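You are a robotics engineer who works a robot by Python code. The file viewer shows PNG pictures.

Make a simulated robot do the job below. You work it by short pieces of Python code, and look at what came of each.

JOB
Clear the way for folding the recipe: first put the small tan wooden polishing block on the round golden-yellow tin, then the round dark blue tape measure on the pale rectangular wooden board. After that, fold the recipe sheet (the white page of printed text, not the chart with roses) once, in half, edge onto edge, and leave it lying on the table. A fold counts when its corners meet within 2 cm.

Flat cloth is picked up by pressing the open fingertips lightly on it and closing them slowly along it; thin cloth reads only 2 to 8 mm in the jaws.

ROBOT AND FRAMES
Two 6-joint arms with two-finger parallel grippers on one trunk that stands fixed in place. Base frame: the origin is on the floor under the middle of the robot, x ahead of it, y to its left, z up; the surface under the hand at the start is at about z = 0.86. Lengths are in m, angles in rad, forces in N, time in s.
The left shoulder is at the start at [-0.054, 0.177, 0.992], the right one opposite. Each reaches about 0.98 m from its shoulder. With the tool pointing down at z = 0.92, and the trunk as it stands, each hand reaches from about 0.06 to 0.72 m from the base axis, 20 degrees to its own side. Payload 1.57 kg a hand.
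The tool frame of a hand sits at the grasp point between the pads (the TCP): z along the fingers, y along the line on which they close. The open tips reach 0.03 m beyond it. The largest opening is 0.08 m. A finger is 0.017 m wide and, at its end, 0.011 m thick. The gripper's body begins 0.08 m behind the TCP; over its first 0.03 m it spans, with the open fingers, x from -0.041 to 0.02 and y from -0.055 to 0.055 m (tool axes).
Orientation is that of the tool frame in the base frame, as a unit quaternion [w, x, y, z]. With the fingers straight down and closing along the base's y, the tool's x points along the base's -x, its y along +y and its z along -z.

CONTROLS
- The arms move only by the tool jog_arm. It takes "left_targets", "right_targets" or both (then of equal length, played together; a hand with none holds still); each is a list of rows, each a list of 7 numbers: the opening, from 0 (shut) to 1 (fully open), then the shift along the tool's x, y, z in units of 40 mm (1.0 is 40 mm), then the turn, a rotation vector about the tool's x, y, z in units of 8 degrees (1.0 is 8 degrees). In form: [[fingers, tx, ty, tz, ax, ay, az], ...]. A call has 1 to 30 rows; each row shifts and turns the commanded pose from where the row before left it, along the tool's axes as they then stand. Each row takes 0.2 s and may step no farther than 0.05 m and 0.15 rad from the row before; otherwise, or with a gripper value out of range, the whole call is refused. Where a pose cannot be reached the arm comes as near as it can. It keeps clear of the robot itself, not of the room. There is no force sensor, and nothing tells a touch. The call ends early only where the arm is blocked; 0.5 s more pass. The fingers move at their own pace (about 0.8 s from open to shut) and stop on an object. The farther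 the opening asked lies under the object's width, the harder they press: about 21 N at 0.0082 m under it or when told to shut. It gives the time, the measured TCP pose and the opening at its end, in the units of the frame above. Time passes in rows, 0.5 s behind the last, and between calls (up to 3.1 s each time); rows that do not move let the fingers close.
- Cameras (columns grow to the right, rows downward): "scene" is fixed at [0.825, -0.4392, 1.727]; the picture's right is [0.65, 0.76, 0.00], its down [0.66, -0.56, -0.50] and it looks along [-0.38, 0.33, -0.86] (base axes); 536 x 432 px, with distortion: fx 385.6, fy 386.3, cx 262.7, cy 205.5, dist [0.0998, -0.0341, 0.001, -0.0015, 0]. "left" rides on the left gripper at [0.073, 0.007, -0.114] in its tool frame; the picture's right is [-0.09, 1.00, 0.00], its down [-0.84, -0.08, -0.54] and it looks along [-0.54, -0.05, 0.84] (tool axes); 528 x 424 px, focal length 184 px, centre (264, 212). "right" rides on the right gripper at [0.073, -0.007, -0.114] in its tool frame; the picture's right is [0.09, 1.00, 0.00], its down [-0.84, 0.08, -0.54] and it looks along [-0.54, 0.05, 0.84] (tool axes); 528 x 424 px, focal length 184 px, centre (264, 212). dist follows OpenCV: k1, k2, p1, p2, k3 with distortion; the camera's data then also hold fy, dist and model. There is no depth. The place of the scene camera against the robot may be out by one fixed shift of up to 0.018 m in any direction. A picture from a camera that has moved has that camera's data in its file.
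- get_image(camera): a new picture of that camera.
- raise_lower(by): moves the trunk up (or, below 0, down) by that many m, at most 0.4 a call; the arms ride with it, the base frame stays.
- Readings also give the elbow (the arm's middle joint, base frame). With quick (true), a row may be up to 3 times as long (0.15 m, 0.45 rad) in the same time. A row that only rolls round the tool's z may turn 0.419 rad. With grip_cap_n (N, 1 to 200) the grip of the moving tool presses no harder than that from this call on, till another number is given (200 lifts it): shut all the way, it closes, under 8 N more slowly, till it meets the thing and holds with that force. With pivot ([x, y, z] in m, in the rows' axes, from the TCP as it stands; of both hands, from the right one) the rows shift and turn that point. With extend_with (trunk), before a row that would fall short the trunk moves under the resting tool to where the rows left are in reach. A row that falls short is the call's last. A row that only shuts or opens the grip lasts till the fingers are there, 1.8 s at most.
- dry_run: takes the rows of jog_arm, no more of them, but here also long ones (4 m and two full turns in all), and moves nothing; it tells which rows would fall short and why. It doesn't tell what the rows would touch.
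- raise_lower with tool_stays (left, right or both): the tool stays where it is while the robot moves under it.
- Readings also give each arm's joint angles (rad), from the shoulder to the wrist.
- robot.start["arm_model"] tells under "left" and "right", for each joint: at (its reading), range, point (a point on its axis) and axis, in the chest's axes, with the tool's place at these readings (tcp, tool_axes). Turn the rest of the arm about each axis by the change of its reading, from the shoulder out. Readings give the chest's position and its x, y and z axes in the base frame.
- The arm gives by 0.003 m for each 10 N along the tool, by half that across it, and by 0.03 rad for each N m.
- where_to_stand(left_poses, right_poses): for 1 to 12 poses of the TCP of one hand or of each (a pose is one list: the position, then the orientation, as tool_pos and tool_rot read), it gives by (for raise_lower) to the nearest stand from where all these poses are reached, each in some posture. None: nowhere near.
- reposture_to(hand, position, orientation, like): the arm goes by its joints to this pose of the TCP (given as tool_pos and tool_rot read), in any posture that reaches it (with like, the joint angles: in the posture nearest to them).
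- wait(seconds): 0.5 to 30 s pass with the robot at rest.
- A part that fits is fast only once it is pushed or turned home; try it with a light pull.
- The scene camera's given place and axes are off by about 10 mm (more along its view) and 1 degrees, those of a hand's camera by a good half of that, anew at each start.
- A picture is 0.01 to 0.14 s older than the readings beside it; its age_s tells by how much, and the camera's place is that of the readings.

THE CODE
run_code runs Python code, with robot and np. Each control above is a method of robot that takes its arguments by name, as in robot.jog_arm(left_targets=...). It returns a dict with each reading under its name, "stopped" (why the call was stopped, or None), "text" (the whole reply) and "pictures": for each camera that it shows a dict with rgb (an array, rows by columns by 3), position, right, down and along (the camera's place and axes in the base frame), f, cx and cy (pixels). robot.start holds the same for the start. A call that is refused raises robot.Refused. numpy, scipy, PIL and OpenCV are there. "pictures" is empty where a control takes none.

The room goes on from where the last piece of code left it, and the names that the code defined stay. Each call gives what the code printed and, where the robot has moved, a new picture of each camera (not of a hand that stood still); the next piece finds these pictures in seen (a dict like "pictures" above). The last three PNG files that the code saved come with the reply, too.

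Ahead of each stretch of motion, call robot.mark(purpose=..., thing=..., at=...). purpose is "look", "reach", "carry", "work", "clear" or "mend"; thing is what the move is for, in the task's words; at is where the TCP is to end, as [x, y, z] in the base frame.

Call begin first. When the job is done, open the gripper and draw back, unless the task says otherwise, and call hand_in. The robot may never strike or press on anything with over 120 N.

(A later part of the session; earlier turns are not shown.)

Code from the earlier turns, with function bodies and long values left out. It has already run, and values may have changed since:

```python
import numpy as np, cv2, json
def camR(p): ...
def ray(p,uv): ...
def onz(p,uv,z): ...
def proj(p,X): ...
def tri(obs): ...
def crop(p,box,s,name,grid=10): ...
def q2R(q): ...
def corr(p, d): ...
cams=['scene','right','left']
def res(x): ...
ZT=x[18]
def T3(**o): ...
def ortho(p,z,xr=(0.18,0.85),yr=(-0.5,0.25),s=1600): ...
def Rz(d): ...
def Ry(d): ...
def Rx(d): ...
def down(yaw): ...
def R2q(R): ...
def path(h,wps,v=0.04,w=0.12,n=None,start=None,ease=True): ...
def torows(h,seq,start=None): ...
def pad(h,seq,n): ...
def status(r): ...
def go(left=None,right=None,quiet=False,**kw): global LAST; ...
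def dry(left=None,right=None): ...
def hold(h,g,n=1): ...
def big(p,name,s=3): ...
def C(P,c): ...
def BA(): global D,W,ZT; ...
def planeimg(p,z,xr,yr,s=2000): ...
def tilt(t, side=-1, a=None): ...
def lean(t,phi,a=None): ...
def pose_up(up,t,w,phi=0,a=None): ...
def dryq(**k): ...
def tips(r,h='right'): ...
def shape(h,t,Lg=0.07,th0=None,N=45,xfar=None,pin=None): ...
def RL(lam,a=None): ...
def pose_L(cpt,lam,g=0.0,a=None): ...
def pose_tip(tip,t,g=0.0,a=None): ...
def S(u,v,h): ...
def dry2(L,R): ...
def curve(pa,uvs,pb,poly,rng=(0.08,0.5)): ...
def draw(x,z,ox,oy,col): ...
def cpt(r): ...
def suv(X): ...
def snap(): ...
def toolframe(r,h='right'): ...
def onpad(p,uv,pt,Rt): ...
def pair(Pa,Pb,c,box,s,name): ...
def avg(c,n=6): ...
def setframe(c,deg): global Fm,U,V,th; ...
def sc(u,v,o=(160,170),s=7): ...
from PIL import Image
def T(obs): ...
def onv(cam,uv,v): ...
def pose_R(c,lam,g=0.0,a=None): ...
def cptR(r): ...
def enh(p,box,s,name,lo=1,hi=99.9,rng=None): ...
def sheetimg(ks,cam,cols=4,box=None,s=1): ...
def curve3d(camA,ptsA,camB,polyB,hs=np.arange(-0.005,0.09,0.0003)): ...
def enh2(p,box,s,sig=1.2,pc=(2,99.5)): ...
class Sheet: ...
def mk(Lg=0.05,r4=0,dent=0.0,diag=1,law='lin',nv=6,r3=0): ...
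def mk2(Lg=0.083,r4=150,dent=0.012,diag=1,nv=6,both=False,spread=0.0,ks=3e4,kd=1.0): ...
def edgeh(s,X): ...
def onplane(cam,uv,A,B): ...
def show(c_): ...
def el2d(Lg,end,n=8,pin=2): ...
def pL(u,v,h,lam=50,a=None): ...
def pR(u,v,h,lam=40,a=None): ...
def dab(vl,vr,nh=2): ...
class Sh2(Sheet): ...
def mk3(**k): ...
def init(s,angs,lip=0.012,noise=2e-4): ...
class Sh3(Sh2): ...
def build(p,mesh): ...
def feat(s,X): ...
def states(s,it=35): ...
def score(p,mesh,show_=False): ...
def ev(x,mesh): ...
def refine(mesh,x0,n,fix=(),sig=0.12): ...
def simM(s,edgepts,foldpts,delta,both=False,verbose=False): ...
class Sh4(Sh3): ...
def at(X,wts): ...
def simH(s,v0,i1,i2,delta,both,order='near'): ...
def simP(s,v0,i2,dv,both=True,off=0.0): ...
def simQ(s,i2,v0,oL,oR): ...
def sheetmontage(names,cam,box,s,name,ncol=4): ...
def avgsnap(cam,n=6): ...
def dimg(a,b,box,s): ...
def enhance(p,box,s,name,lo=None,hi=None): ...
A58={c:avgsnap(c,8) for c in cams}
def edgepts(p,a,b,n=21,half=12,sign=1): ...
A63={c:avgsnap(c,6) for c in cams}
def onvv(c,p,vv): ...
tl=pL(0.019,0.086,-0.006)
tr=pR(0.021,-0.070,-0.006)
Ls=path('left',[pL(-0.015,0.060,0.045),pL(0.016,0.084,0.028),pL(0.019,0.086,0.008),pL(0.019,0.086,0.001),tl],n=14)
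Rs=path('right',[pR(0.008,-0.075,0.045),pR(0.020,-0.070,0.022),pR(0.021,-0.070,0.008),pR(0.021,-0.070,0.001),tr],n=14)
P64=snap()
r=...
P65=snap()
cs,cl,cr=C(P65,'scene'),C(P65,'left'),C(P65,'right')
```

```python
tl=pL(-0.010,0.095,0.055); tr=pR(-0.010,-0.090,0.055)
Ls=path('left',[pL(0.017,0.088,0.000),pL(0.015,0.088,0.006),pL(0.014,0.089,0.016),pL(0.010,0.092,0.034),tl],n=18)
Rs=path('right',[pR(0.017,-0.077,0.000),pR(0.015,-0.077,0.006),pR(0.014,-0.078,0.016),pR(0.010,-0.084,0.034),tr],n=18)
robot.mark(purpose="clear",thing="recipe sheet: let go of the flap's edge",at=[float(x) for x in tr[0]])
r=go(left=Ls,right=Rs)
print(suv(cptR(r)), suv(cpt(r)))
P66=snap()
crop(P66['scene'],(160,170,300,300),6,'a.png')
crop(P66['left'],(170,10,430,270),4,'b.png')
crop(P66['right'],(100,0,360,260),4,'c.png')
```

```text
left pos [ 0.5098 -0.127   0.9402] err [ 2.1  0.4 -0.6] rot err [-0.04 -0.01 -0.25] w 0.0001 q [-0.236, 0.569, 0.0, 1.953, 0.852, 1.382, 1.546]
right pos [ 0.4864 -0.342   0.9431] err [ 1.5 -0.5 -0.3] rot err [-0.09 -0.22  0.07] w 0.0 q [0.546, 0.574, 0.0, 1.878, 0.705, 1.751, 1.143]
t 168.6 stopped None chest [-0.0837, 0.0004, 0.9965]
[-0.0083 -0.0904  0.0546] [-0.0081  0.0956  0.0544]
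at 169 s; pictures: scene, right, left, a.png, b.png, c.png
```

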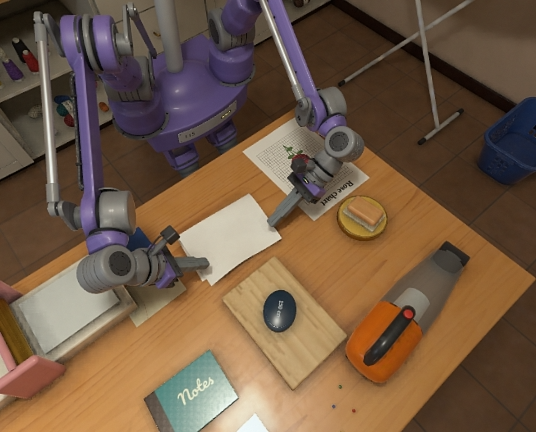

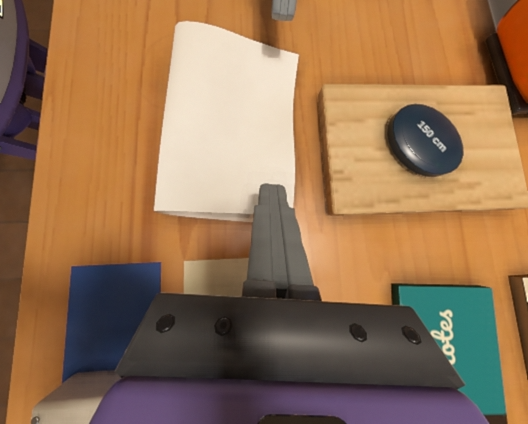

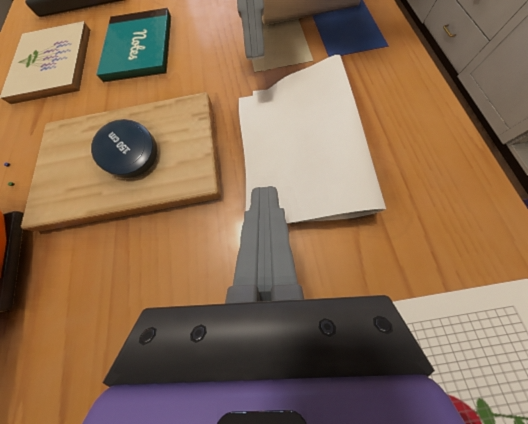

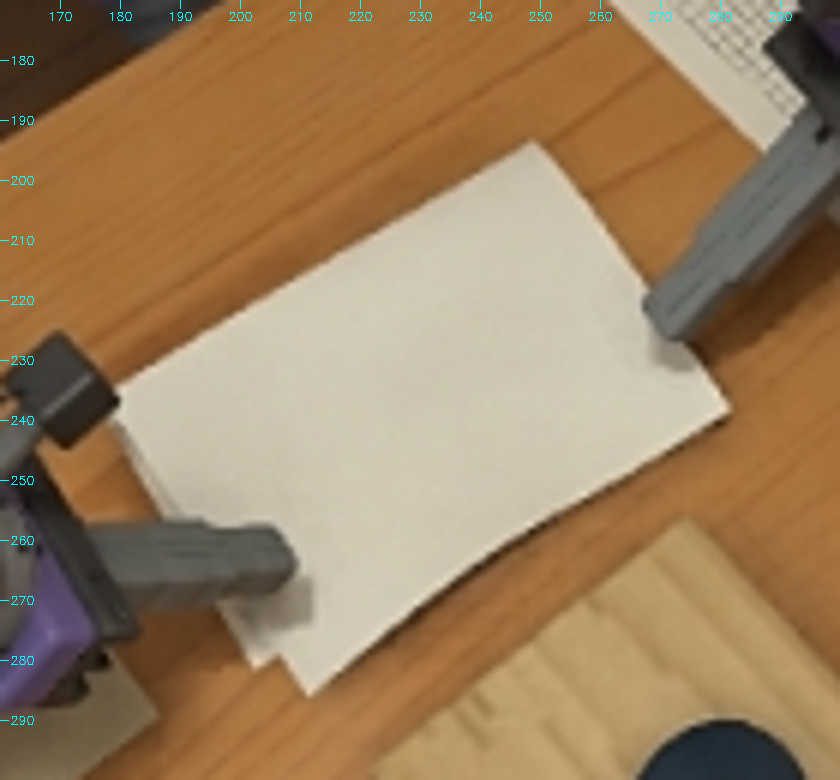

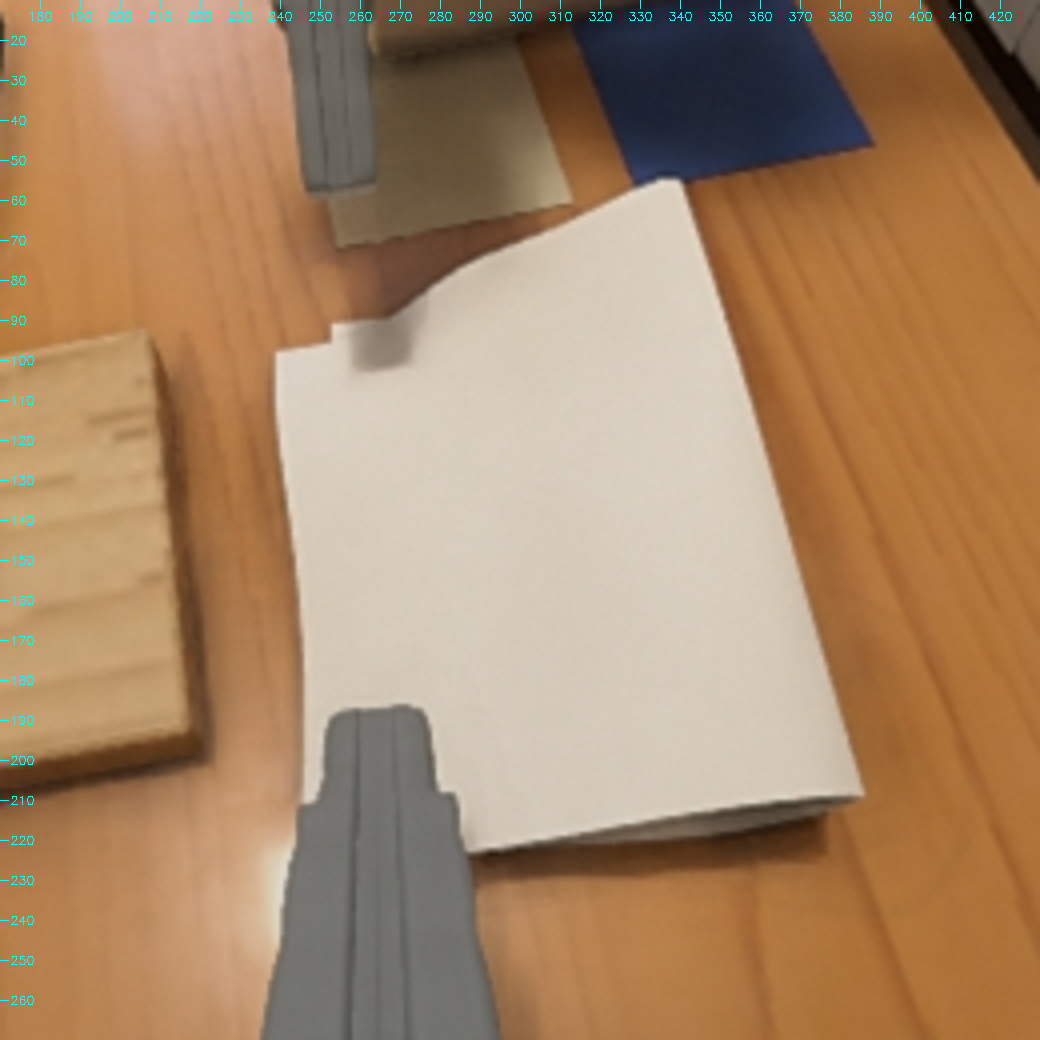

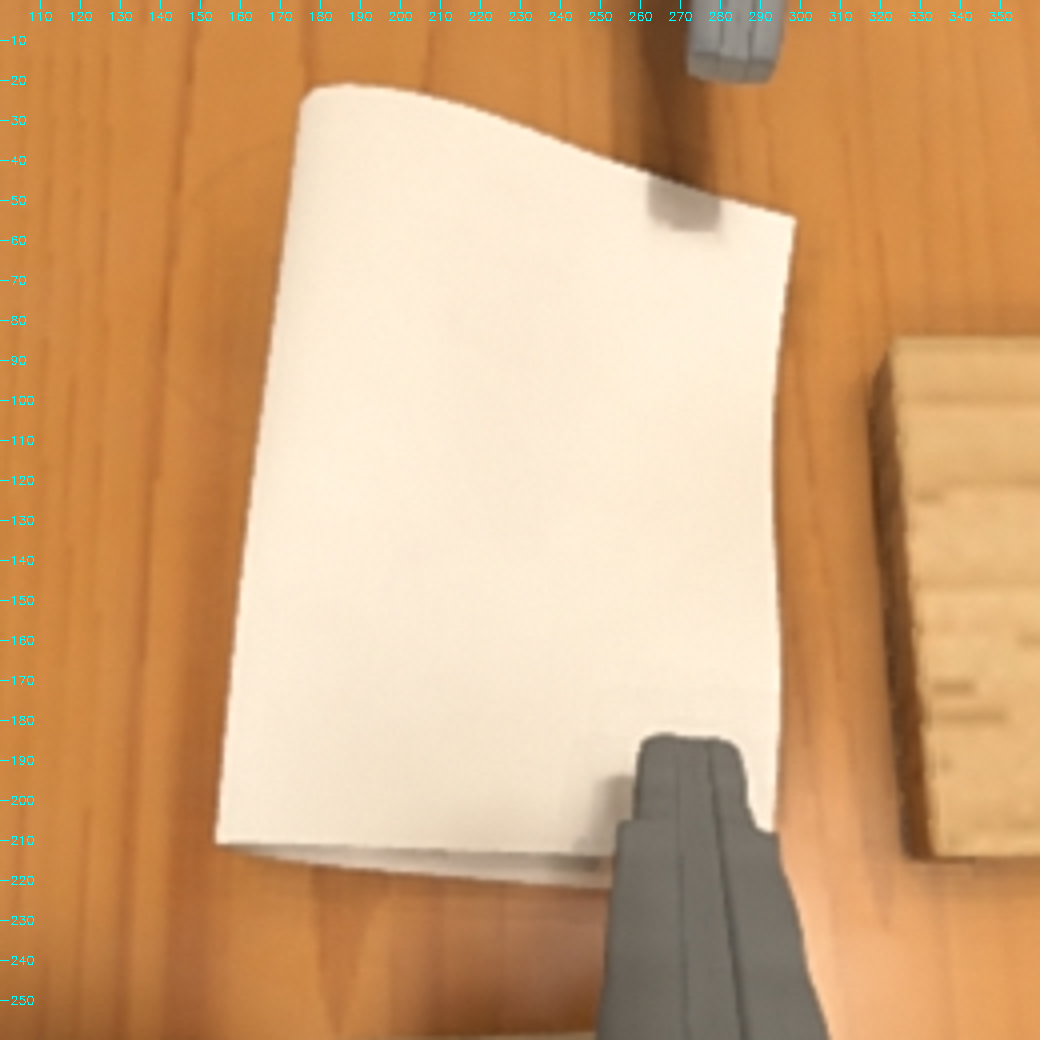

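```python
A66={c:avgsnap(c,6) for c in cams}
cs,cl,cr=C(A66,'scene'),C(A66,'left'),C(A66,'right')
print('fold R',T([(cl,(340,55.5)),(cr,(154,211))]))
print('fold L',T([(cs,(249,193.3)),(cl,(386,208.8)),(cr,(175,26))]))
print('flap R',T([(cs,(211.3,286)),(cl,(238.8,98))]))
print('bot R',T([(cs,(202,281.3)),(cl,(253,91))]))
print('flap L',T([(cs,(282,238.3)),(cr,(299,54.5))]))
es=edgepts(A66['scene'],(211.3,286),(282,238.3),n=21,half=8,sign=-1)
er=edgepts(A66['right'],(293.5,205),(299,54.5),n=40,half=7,sign=-1)
el=edgepts(A66['left'],(238.8,98),(245.7,208),n=40,half=4,sign=-1)
print(np.round(np.c_[curve3d(cs,es,cr,er),curve3d(cs,es,cl,el)]*[1e3,1e3,1e3,1,1e3,1e3,1e3,1],1))
print(np.round(np.array([onvv(cr,p,0.111) for p in [(299,54.5),(280,49.5),(260,43),(240,35.5),(220,27.5),(205,23),(190,21),(180,22),(175,26)]])*1e3))
pr=[(238.8,98),(253,95.7),(268,89),(277,82),(288,75.5),(310,66.5),(328,57.5),(335,55),(340,55.5)]
print(np.round(np.array([onvv(cl,p,vv) for p,vv in zip(pr,np.linspace(-0.095,-0.102,len(pr)))])*1e3))
enhance(A66['scene'],(160,170,300,300),6,'b.png')
enhance(A66['right'],(140,10,320,240),4,'c.png')
enhance(A66['left'],(220,40,400,240),4,'a.png')
```

```text
fold R (array([-0.1169, -0.1047,  0.0361]), ([array([ 0.6, -0.3]), array([0.9, 0.1])],))
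fold L (array([-0.1251,  0.1053,  0.0321]), ([array([-0.1,  0.4]), array([2. , 0.1]), array([0.8, 0.1])],))
flap R (array([ 0.0236, -0.0949, -0.0002]), ([array([0.3, 0.2]), array([ 0.4, -0.4])],))
bot R (array([ 0.0013, -0.1072, -0.0013]), ([array([0.4, 0.3]), array([ 0.6, -0.5])],))
flap L (array([0.0195, 0.1085, 0.0124]), ([array([ 0., -0.]), array([0., 0.])],))
[[ 21.  -91.   -5.3  11.3  22.8 -91.3  -0.5   1.2]
 [ 19.2 -81.7  -5.3   3.8  23.2 -82.6   5.5   0.1]
 [ 17.8 -72.3  -5.3   0.1  22.9 -73.6   8.2   0.1]
 [ 22.3 -64.4   9.4   0.1  22.7 -64.6  10.6   0.1]
 [ 21.9 -55.4  12.7   0.2  22.3 -55.6  13.6   0.1]
 [ 21.4 -46.2  14.2   0.1  21.8 -46.4  15.4   0. ]
 [ 20.6 -36.8  15.1   0.1  21.1 -37.   16.3   0. ]
 [ 19.8 -27.3  15.4   0.1  20.3 -27.5  16.6   0.1]
 [ 18.7 -17.6  14.8   0.2  19.4 -17.9  16.6   0. ]
 [ 18.1  -7.8  14.8   0.   18.6  -8.1  16.3   0.1]
 [ 17.2   2.3  13.    0.1  17.9   1.9  14.8   0. ]
 [ 16.9  12.5  11.2   0.   17.5  12.2  12.7   0.1]
 [ 16.4  22.7  10.3   0.1  16.7  22.5  11.2   0.1]
 [ 16.5  33.3   7.6   0.1  16.7  33.2   8.2   0.1]
 [ 16.5  43.6   6.7   0.1  16.7  43.5   7.3   0.1]
 [ 16.9  54.    6.1   0.1  17.1  53.8   6.7   0.1]
 [ 17.2  64.1   6.7   0.1  17.3  64.    7.    0. ]
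 [ 17.6  74.4   6.7   0.1  17.7  74.3   7.    0.1]
 [ 18.1  84.5   7.9   0.   19.1  83.8  10.3   2. ]
 [ 18.5  94.3  10.    0.1  22.2  91.5  19.6   7.7]
 [ 19.1 104.5  11.2   0.1  25.4  99.4  27.7  14.4]]
[[  20.  111.   10.]
 [  -5.  111.   14.]
 [ -30.  111.   19.]
 [ -54.  111.   25.]
 [ -76.  111.   31.]
 [ -93.  111.   34.]
 [-109.  111.   34.]
 [-121.  111.   32.]
 [-129.  111.   27.]]
[[  24.  -95.   -1.]
 [   3.  -96.   -0.]
 [ -20.  -97.    7.]
 [ -34.  -98.   15.]
 [ -49.  -98.   22.]
 [ -78.  -99.   30.]
 [-100. -100.   38.]
 [-108. -101.   39.]
 [-115. -102.   38.]]
at 169 s; pictures: b.png, c.png, a.png
```

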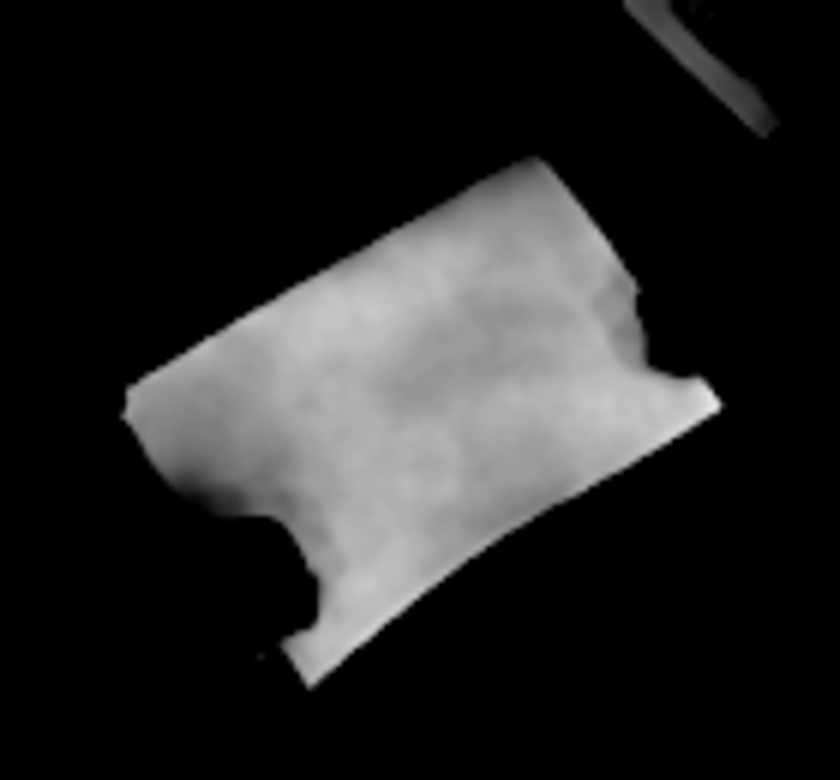

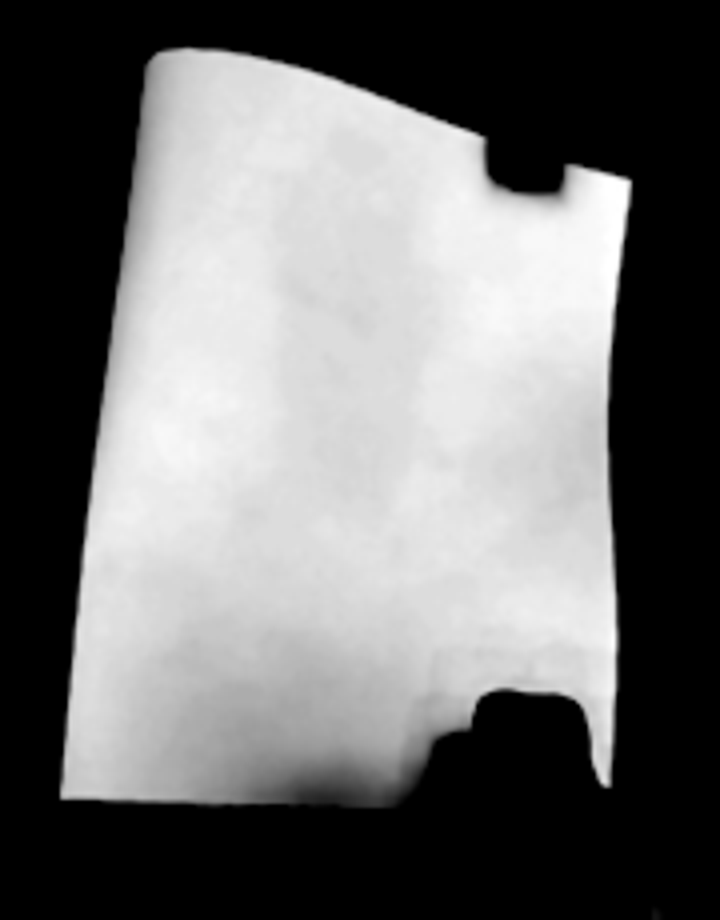

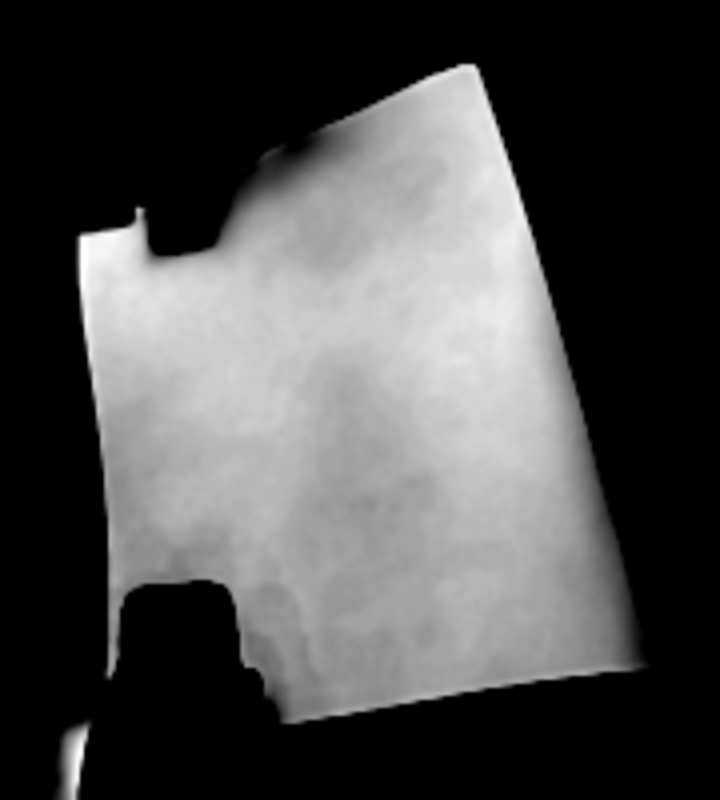

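```python
sheetmontage(['P6','P7','P8','P9','P10','P11'],'scene',(150,135,330,310),3,'a.png',ncol=3)
sheetmontage(['P6','P7','P8','P9','P10','P11'],'right',(0,0,528,424),1.0,'b.png',ncol=3)
sheetmontage(['P6','P7','P8','P9','P10','P11'],'left',(0,0,528,424),1.0,'c.png',ncol=3)
```

```text
at 169 s; pictures: a.png, b.png, c.png
```

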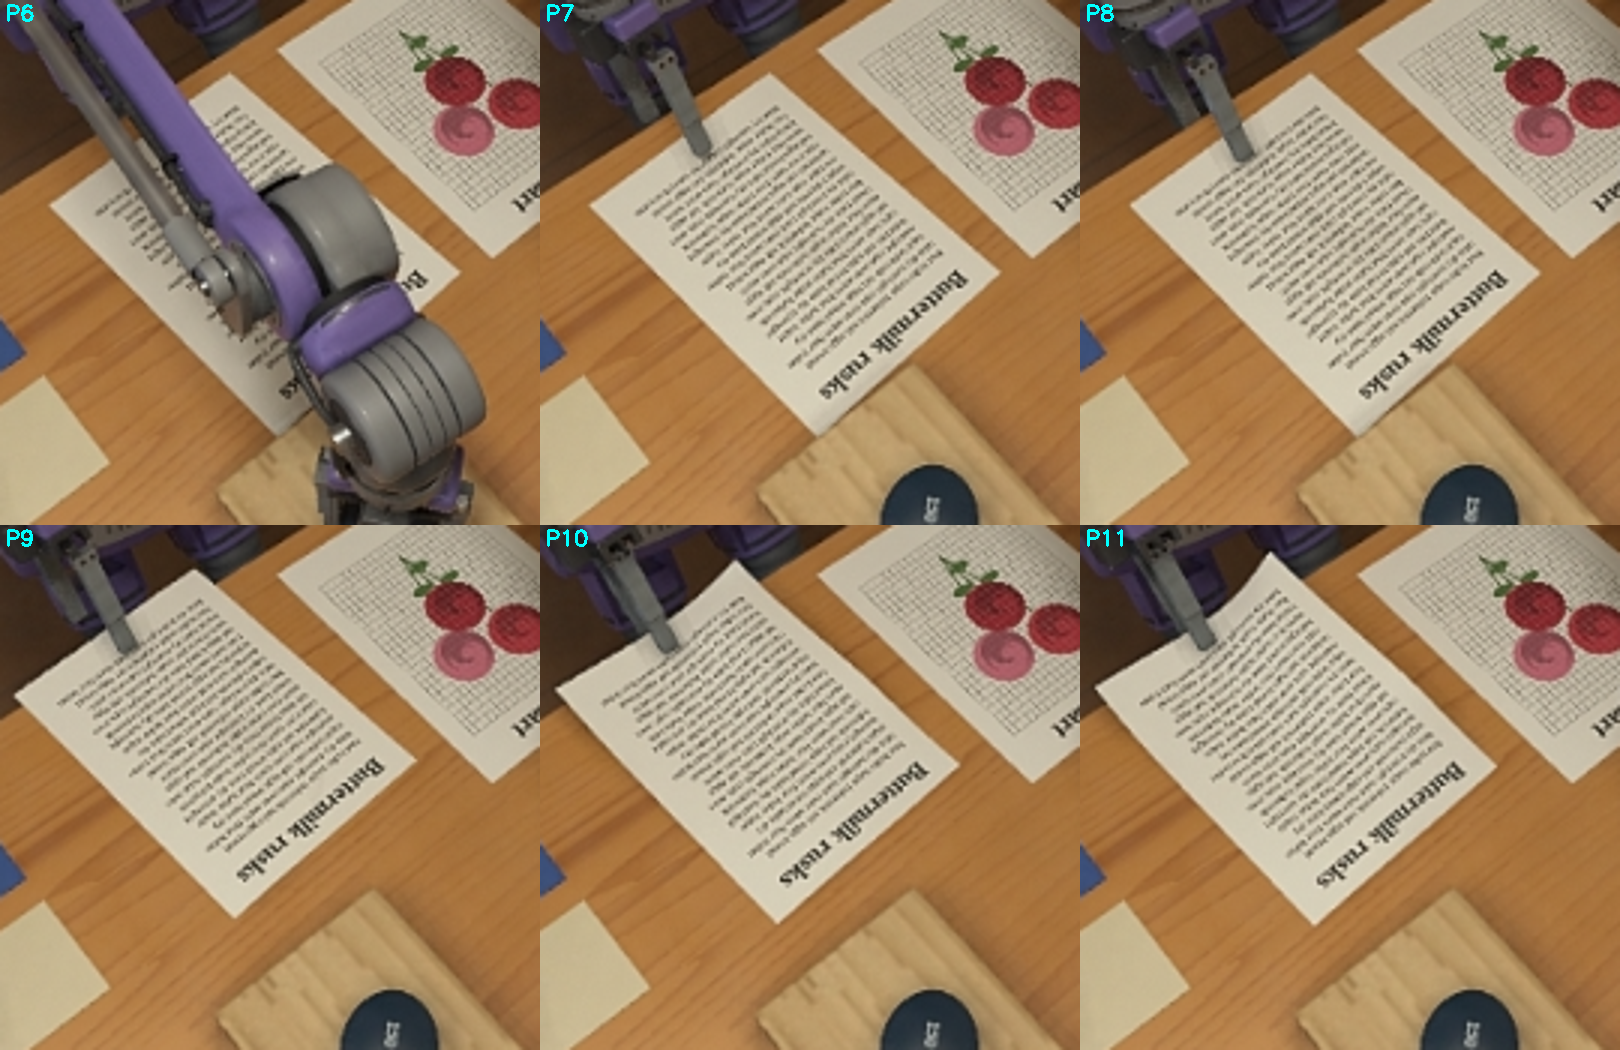

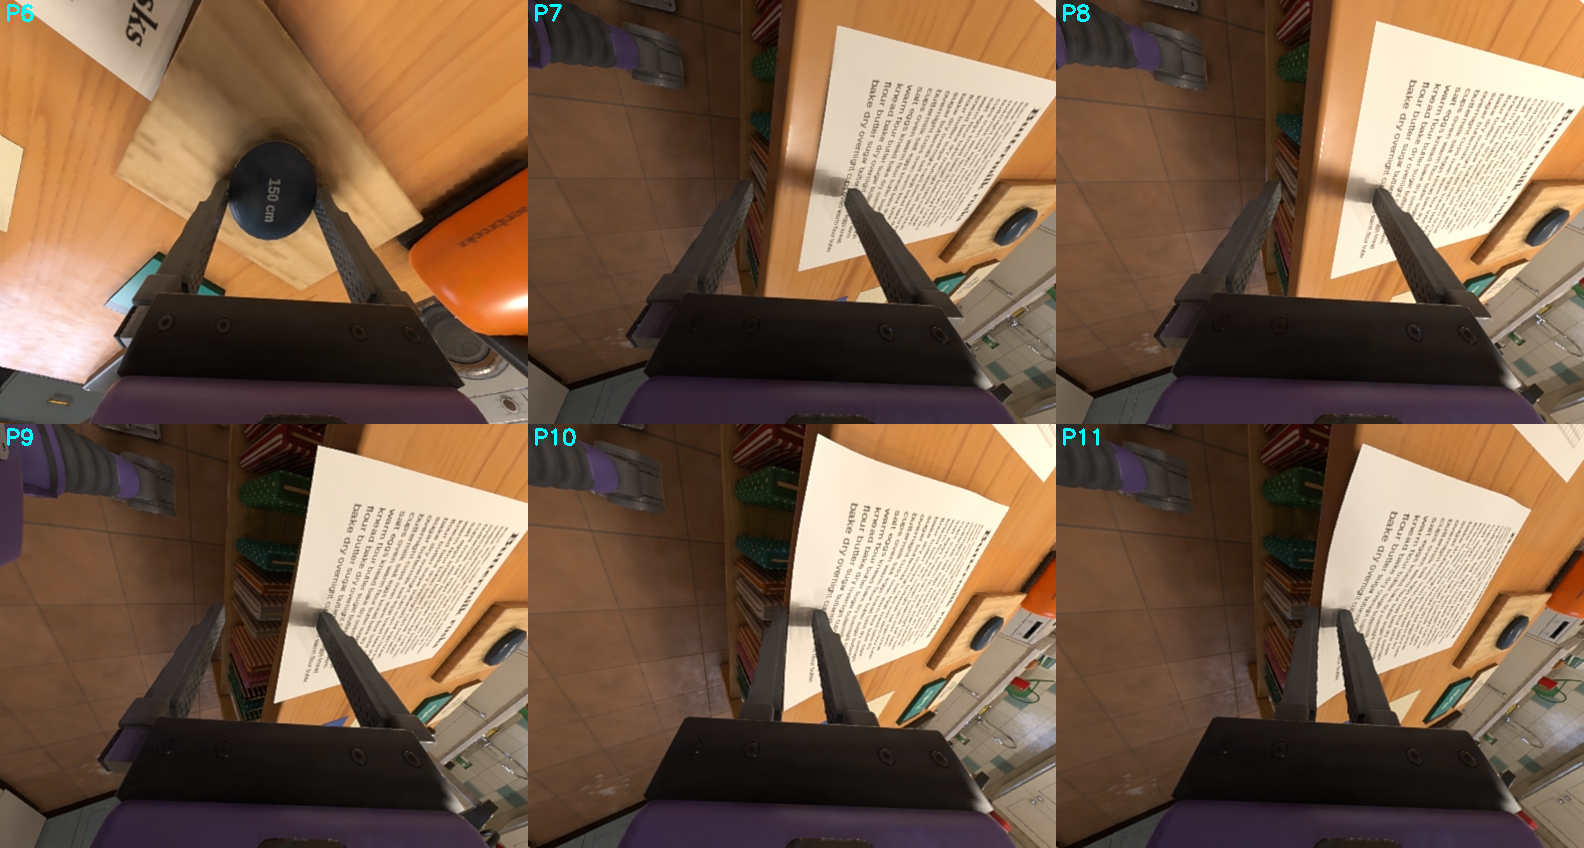

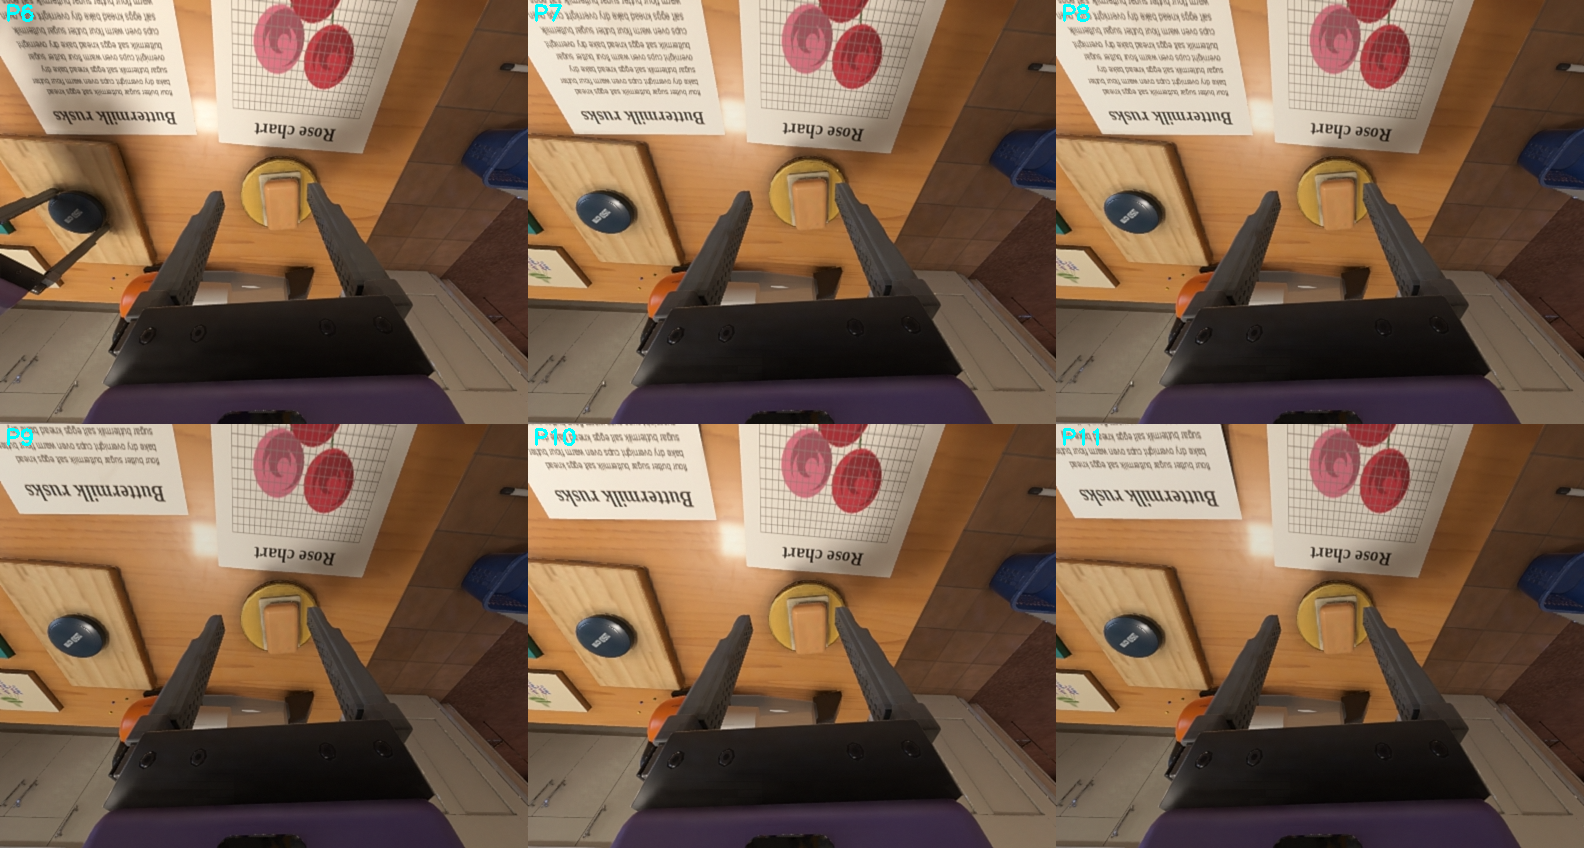

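```python
def zoom(p,box,s,lo=None,hi=None):
    a=p['rgb'][box[1]:box[3],box[0]:box[2]].astype(float)
    m=a[...,2]>np.percentile(a[...,2],55)
    lo=lo or np.percentile(a[m],1)-45; hi=hi or np.percentile(a[m],99.8)+3
    a=np.clip((a-lo)/(hi-lo)*255,0,255).astype(np.uint8)
    return np.array(Image.fromarray(a).resize((a.shape[1]*s,a.shape[0]*s),Image.BICUBIC))
Image.fromarray(np.vstack([zoom(P64['right'],(150,190,275,250),9),zoom(P65['right'],(150,185,275,245),9)])).save('a.png')
Image.fromarray(np.vstack([zoom(A63['left'],(195,105,285,160),11),zoom(A66['left'],(230,62,320,117),11)])).save('b.png')
Image.fromarray(np.hstack([zoom(A58['scene'],(180,245,230,295),10),zoom(A63['scene'],(180,245,230,295),10),zoom(A66['scene'],(180,245,230,295),10)])).save('c.png')
```

```text
at 169 s; pictures: a.png, b.png, c.png
```

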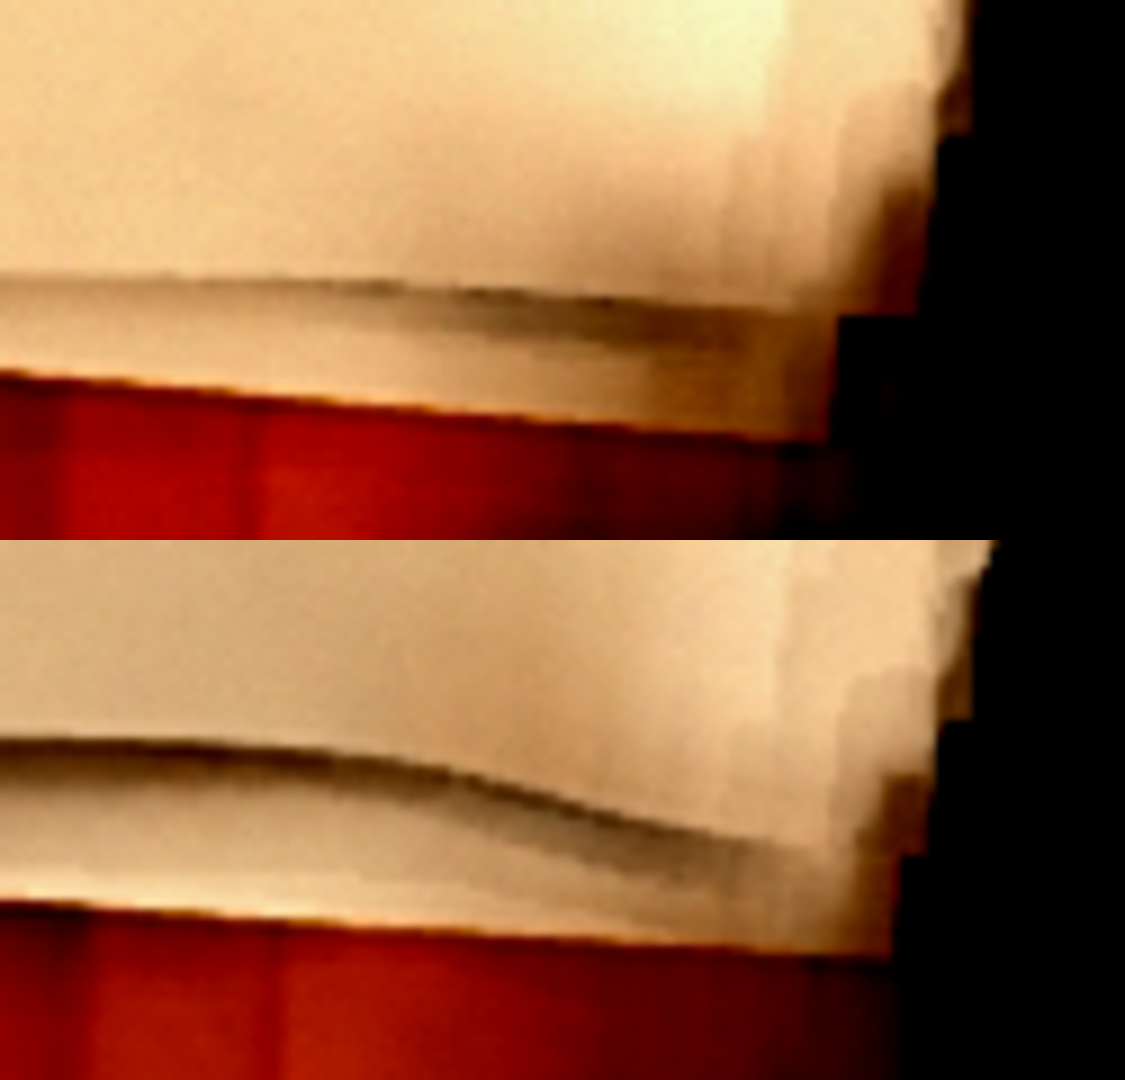

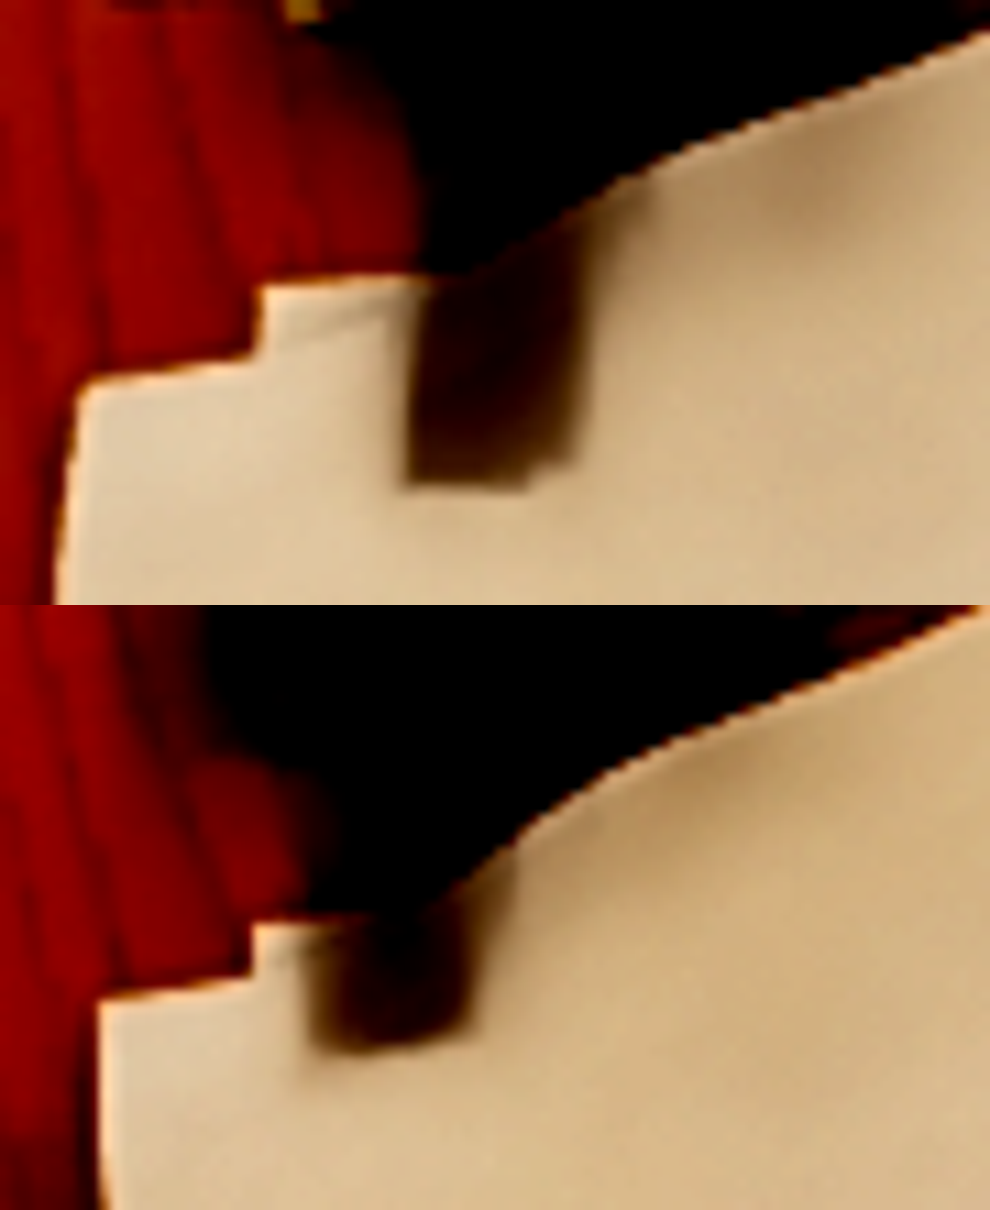

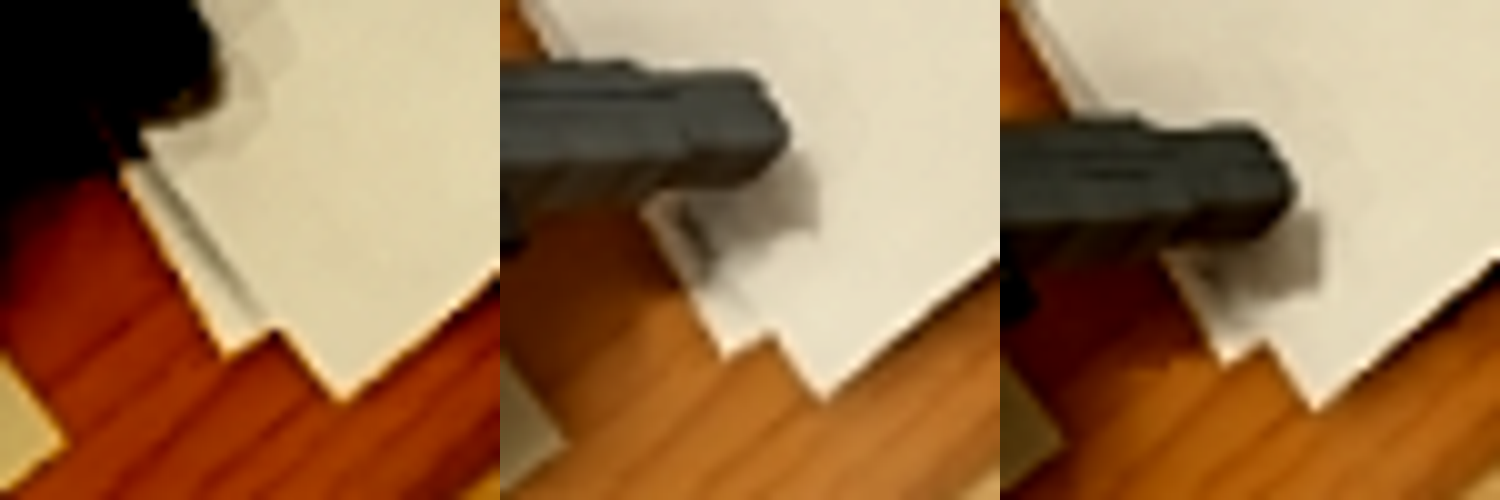

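```python
tl=pL(-0.047,0.004,-0.011); tr=pR(0.008,0.004,0.032)
Ls=path('left',[pL(-0.036,0.040,0.046),pL(-0.047,0.007,0.028),pL(-0.047,0.004,0.008),pL(-0.047,0.004,0.000),tl],n=13)
Rs=path('right',[pR(0.0,-0.045,0.046),tr],n=13)
dry2(Ls,Rs)
robot.mark(purpose="mend",thing="recipe sheet: smooth the rest of the dent out of the flap",at=[float(x) for x in tl[0]])
r=go(left=Ls,right=Rs)
print(suv(cptR(r)), suv(cpt(r)))
P67=snap()
crop(P67['scene'],(160,170,300,300),6,'a.png')
crop(P67['left'],(140,40,400,300),4,'b.png')
crop(P67['right'],(110,40,370,300),4,'c.png')
```

```text
left pos [ 0.463  -0.212   0.8859] err [ 1.7  2.  11.1] rot err [-2.01 -0.06  0.18] w 0.0001 q [-0.393, 0.632, 0.0, 2.147, 0.859, 1.258, 1.646]
right pos [ 0.5154 -0.2509  0.9209] err [ 2.7 -1.   0.5] rot err [-0.12 -0.24  0.15] w 0.0 q [0.382, 0.56, 0.0, 1.95, 0.721, 1.644, 1.269]
t 172.2 stopped None chest [-0.0848, 0.001, 0.9965]
[0.0108 0.0033 0.0324] [-0.0453  0.0052  0.0007]
at 172 s; pictures: scene, right, left, a.png, b.png, c.png
```

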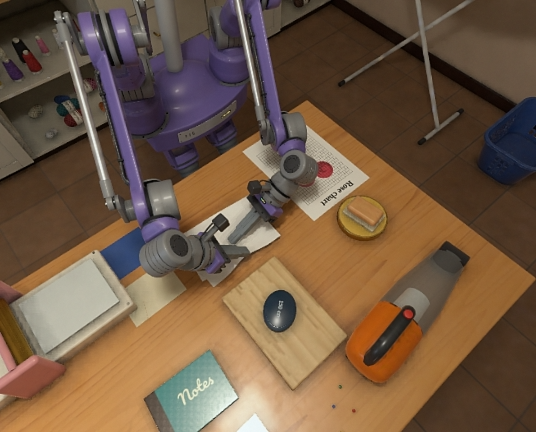

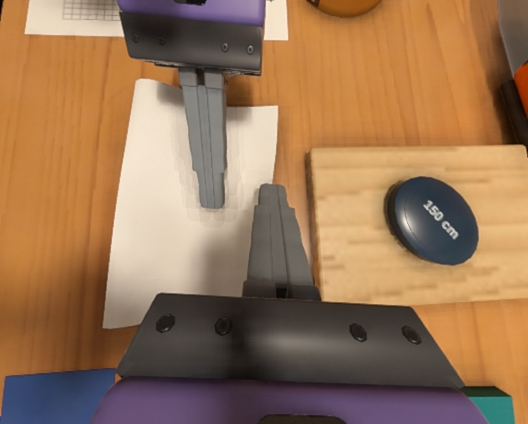

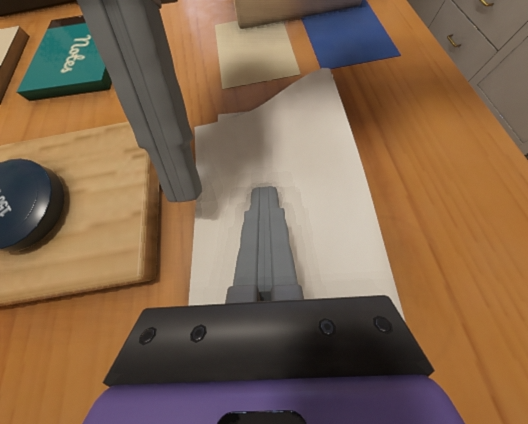

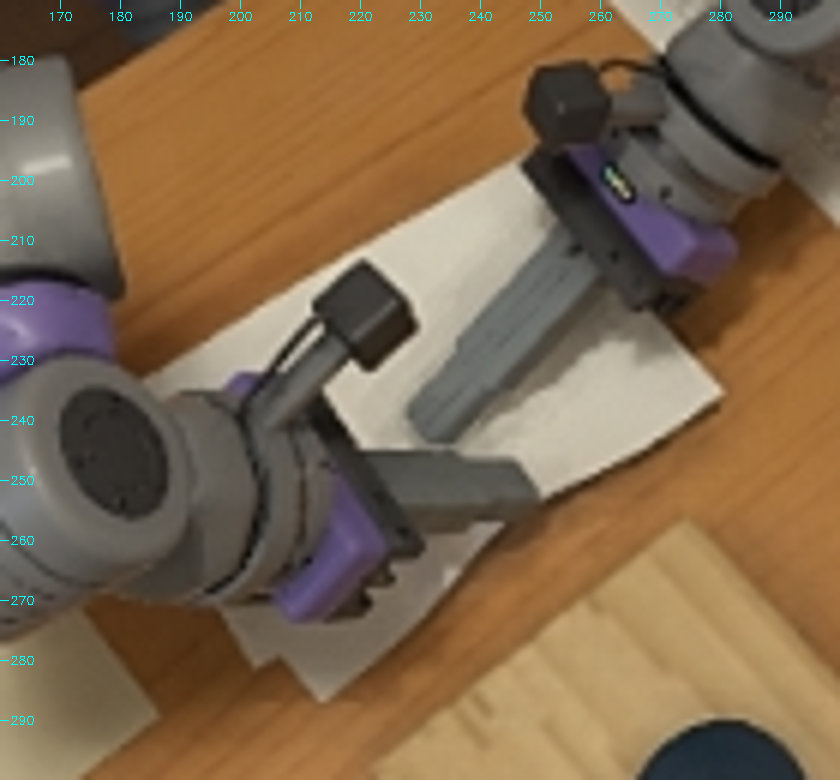

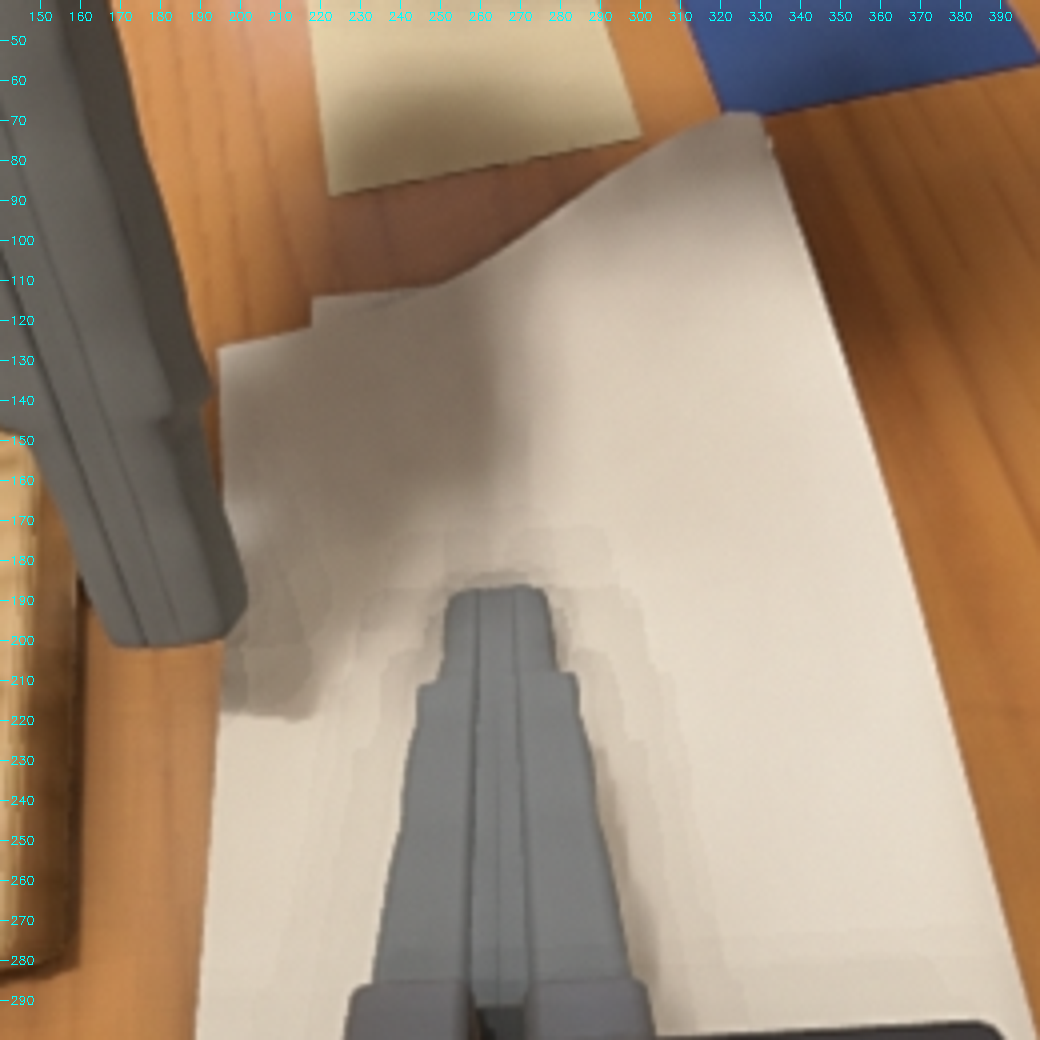

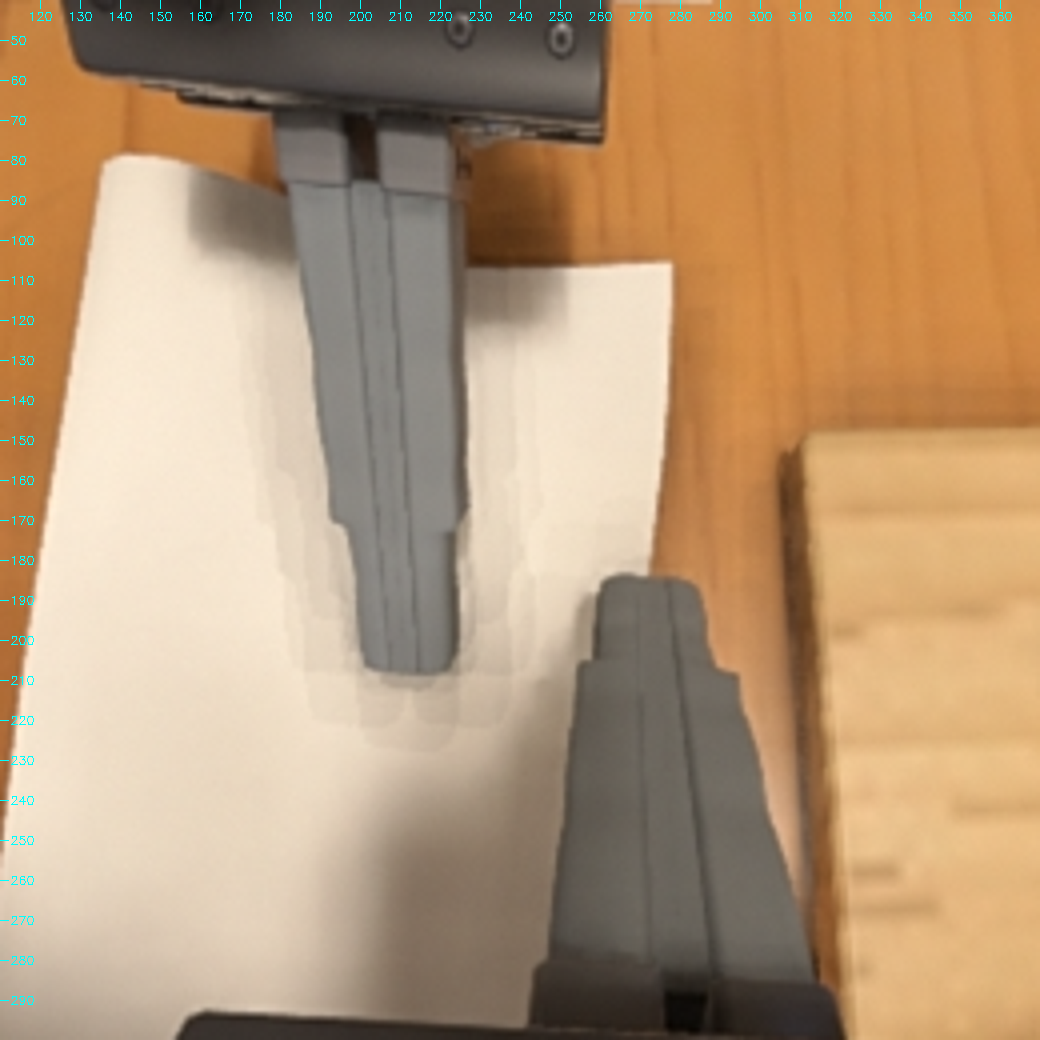

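```python
cs,cl,cr=C(P67,'scene'),C(P67,'left'),C(P67,'right')
for uv in [(194.3,127.3),(195.7,165),(195.3,202),(194.7,218),(192.5,250),(189.3,290)]:
    print(uv,[np.round(suv(onz(cl,uv,ZT+h))*1e3,1)[:2] for h in (0.002,0.008,0.014,0.020)])
print('flap R',T([(cs,(213.7,287)),(cl,(194.3,127.3))]))
print('flap L',T([(cs,(280.7,235.7)),(cr,(278,105.7))]))
es=np.array([(276,239),(268,244.3),(260,248.7),(252,252.7)])
print(np.round(curve3d(cs,es,cr,[(278,105.7),(277,135),(274.5,165),(272,183),(270,200)])*[1e3,1e3,1e3,1],1))
es=np.array([(276,239),(268,244.3),(260,248.7),(252,252.7),(243,257.7),(237,265),(229,274),(220,282)])
print(np.round(curve3d(cs,es,cl,[(194.3,127.3),(195.7,165),(195.3,202),(194.7,218),(192.5,250),(189.3,290),(188.7,300)])*[1e3,1e3,1e3,1],1))
```

```text
(194.3, 127.3) [array([ 27.3, -89.8]), array([ 24.2, -83.7]), array([ 21.1, -77.5]), array([ 18. , -71.4])]
(195.7, 165) [array([ 22.4, -41.3]), array([ 19.5, -37.1]), array([ 16.6, -32.8]), array([ 13.7, -28.6])]
(195.3, 202) [array([20.1, -0.9]), array([17.2,  1.8]), array([14.4,  4.5]), array([11.6,  7.1])]
(194.7, 218) [array([19.5, 14.8]), array([16.7, 16.9]), array([14. , 18.9]), array([11.2, 21. ])]
(192.5, 250) [array([19.5, 43.4]), array([16.7, 44.4]), array([13.9, 45.3]), array([11.1, 46.3])]
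(189.3, 290) [array([19.7, 75. ]), array([17. , 74.7]), array([14.2, 74.4]), array([11.4, 74.1])]
flap R (array([ 0.0281, -0.0918, -0.0001]), ([array([0., 0.]), array([ 0.1, -0.1])],))
flap L (array([0.0135, 0.1088, 0.0168]), ([array([ 0. , -0.1]), array([0.1, 0.2])],))
[[14.  94.3 15.1  0.1]
 [14.3 70.3 13.9  0.1]
 [13.7 47.2 15.4  0.1]
 [12.3 25.1 16.9  0.1]]
[[ 14.   94.3  15.1  21.3]
 [ 14.2  70.4  13.6   0.2]
 [ 13.5  47.4  14.8   0.1]
 [ 12.4  25.1  17.2   0.2]
 [ 12.2  -0.2  19.6   0.2]
 [ 16.7 -20.4  11.5   0.1]
 [ 22.2 -46.5   3.4   0. ]
 [ 26.2 -73.7   0.7   0.1]]
at 172 s; pictures: none, as the robot has not moved
```

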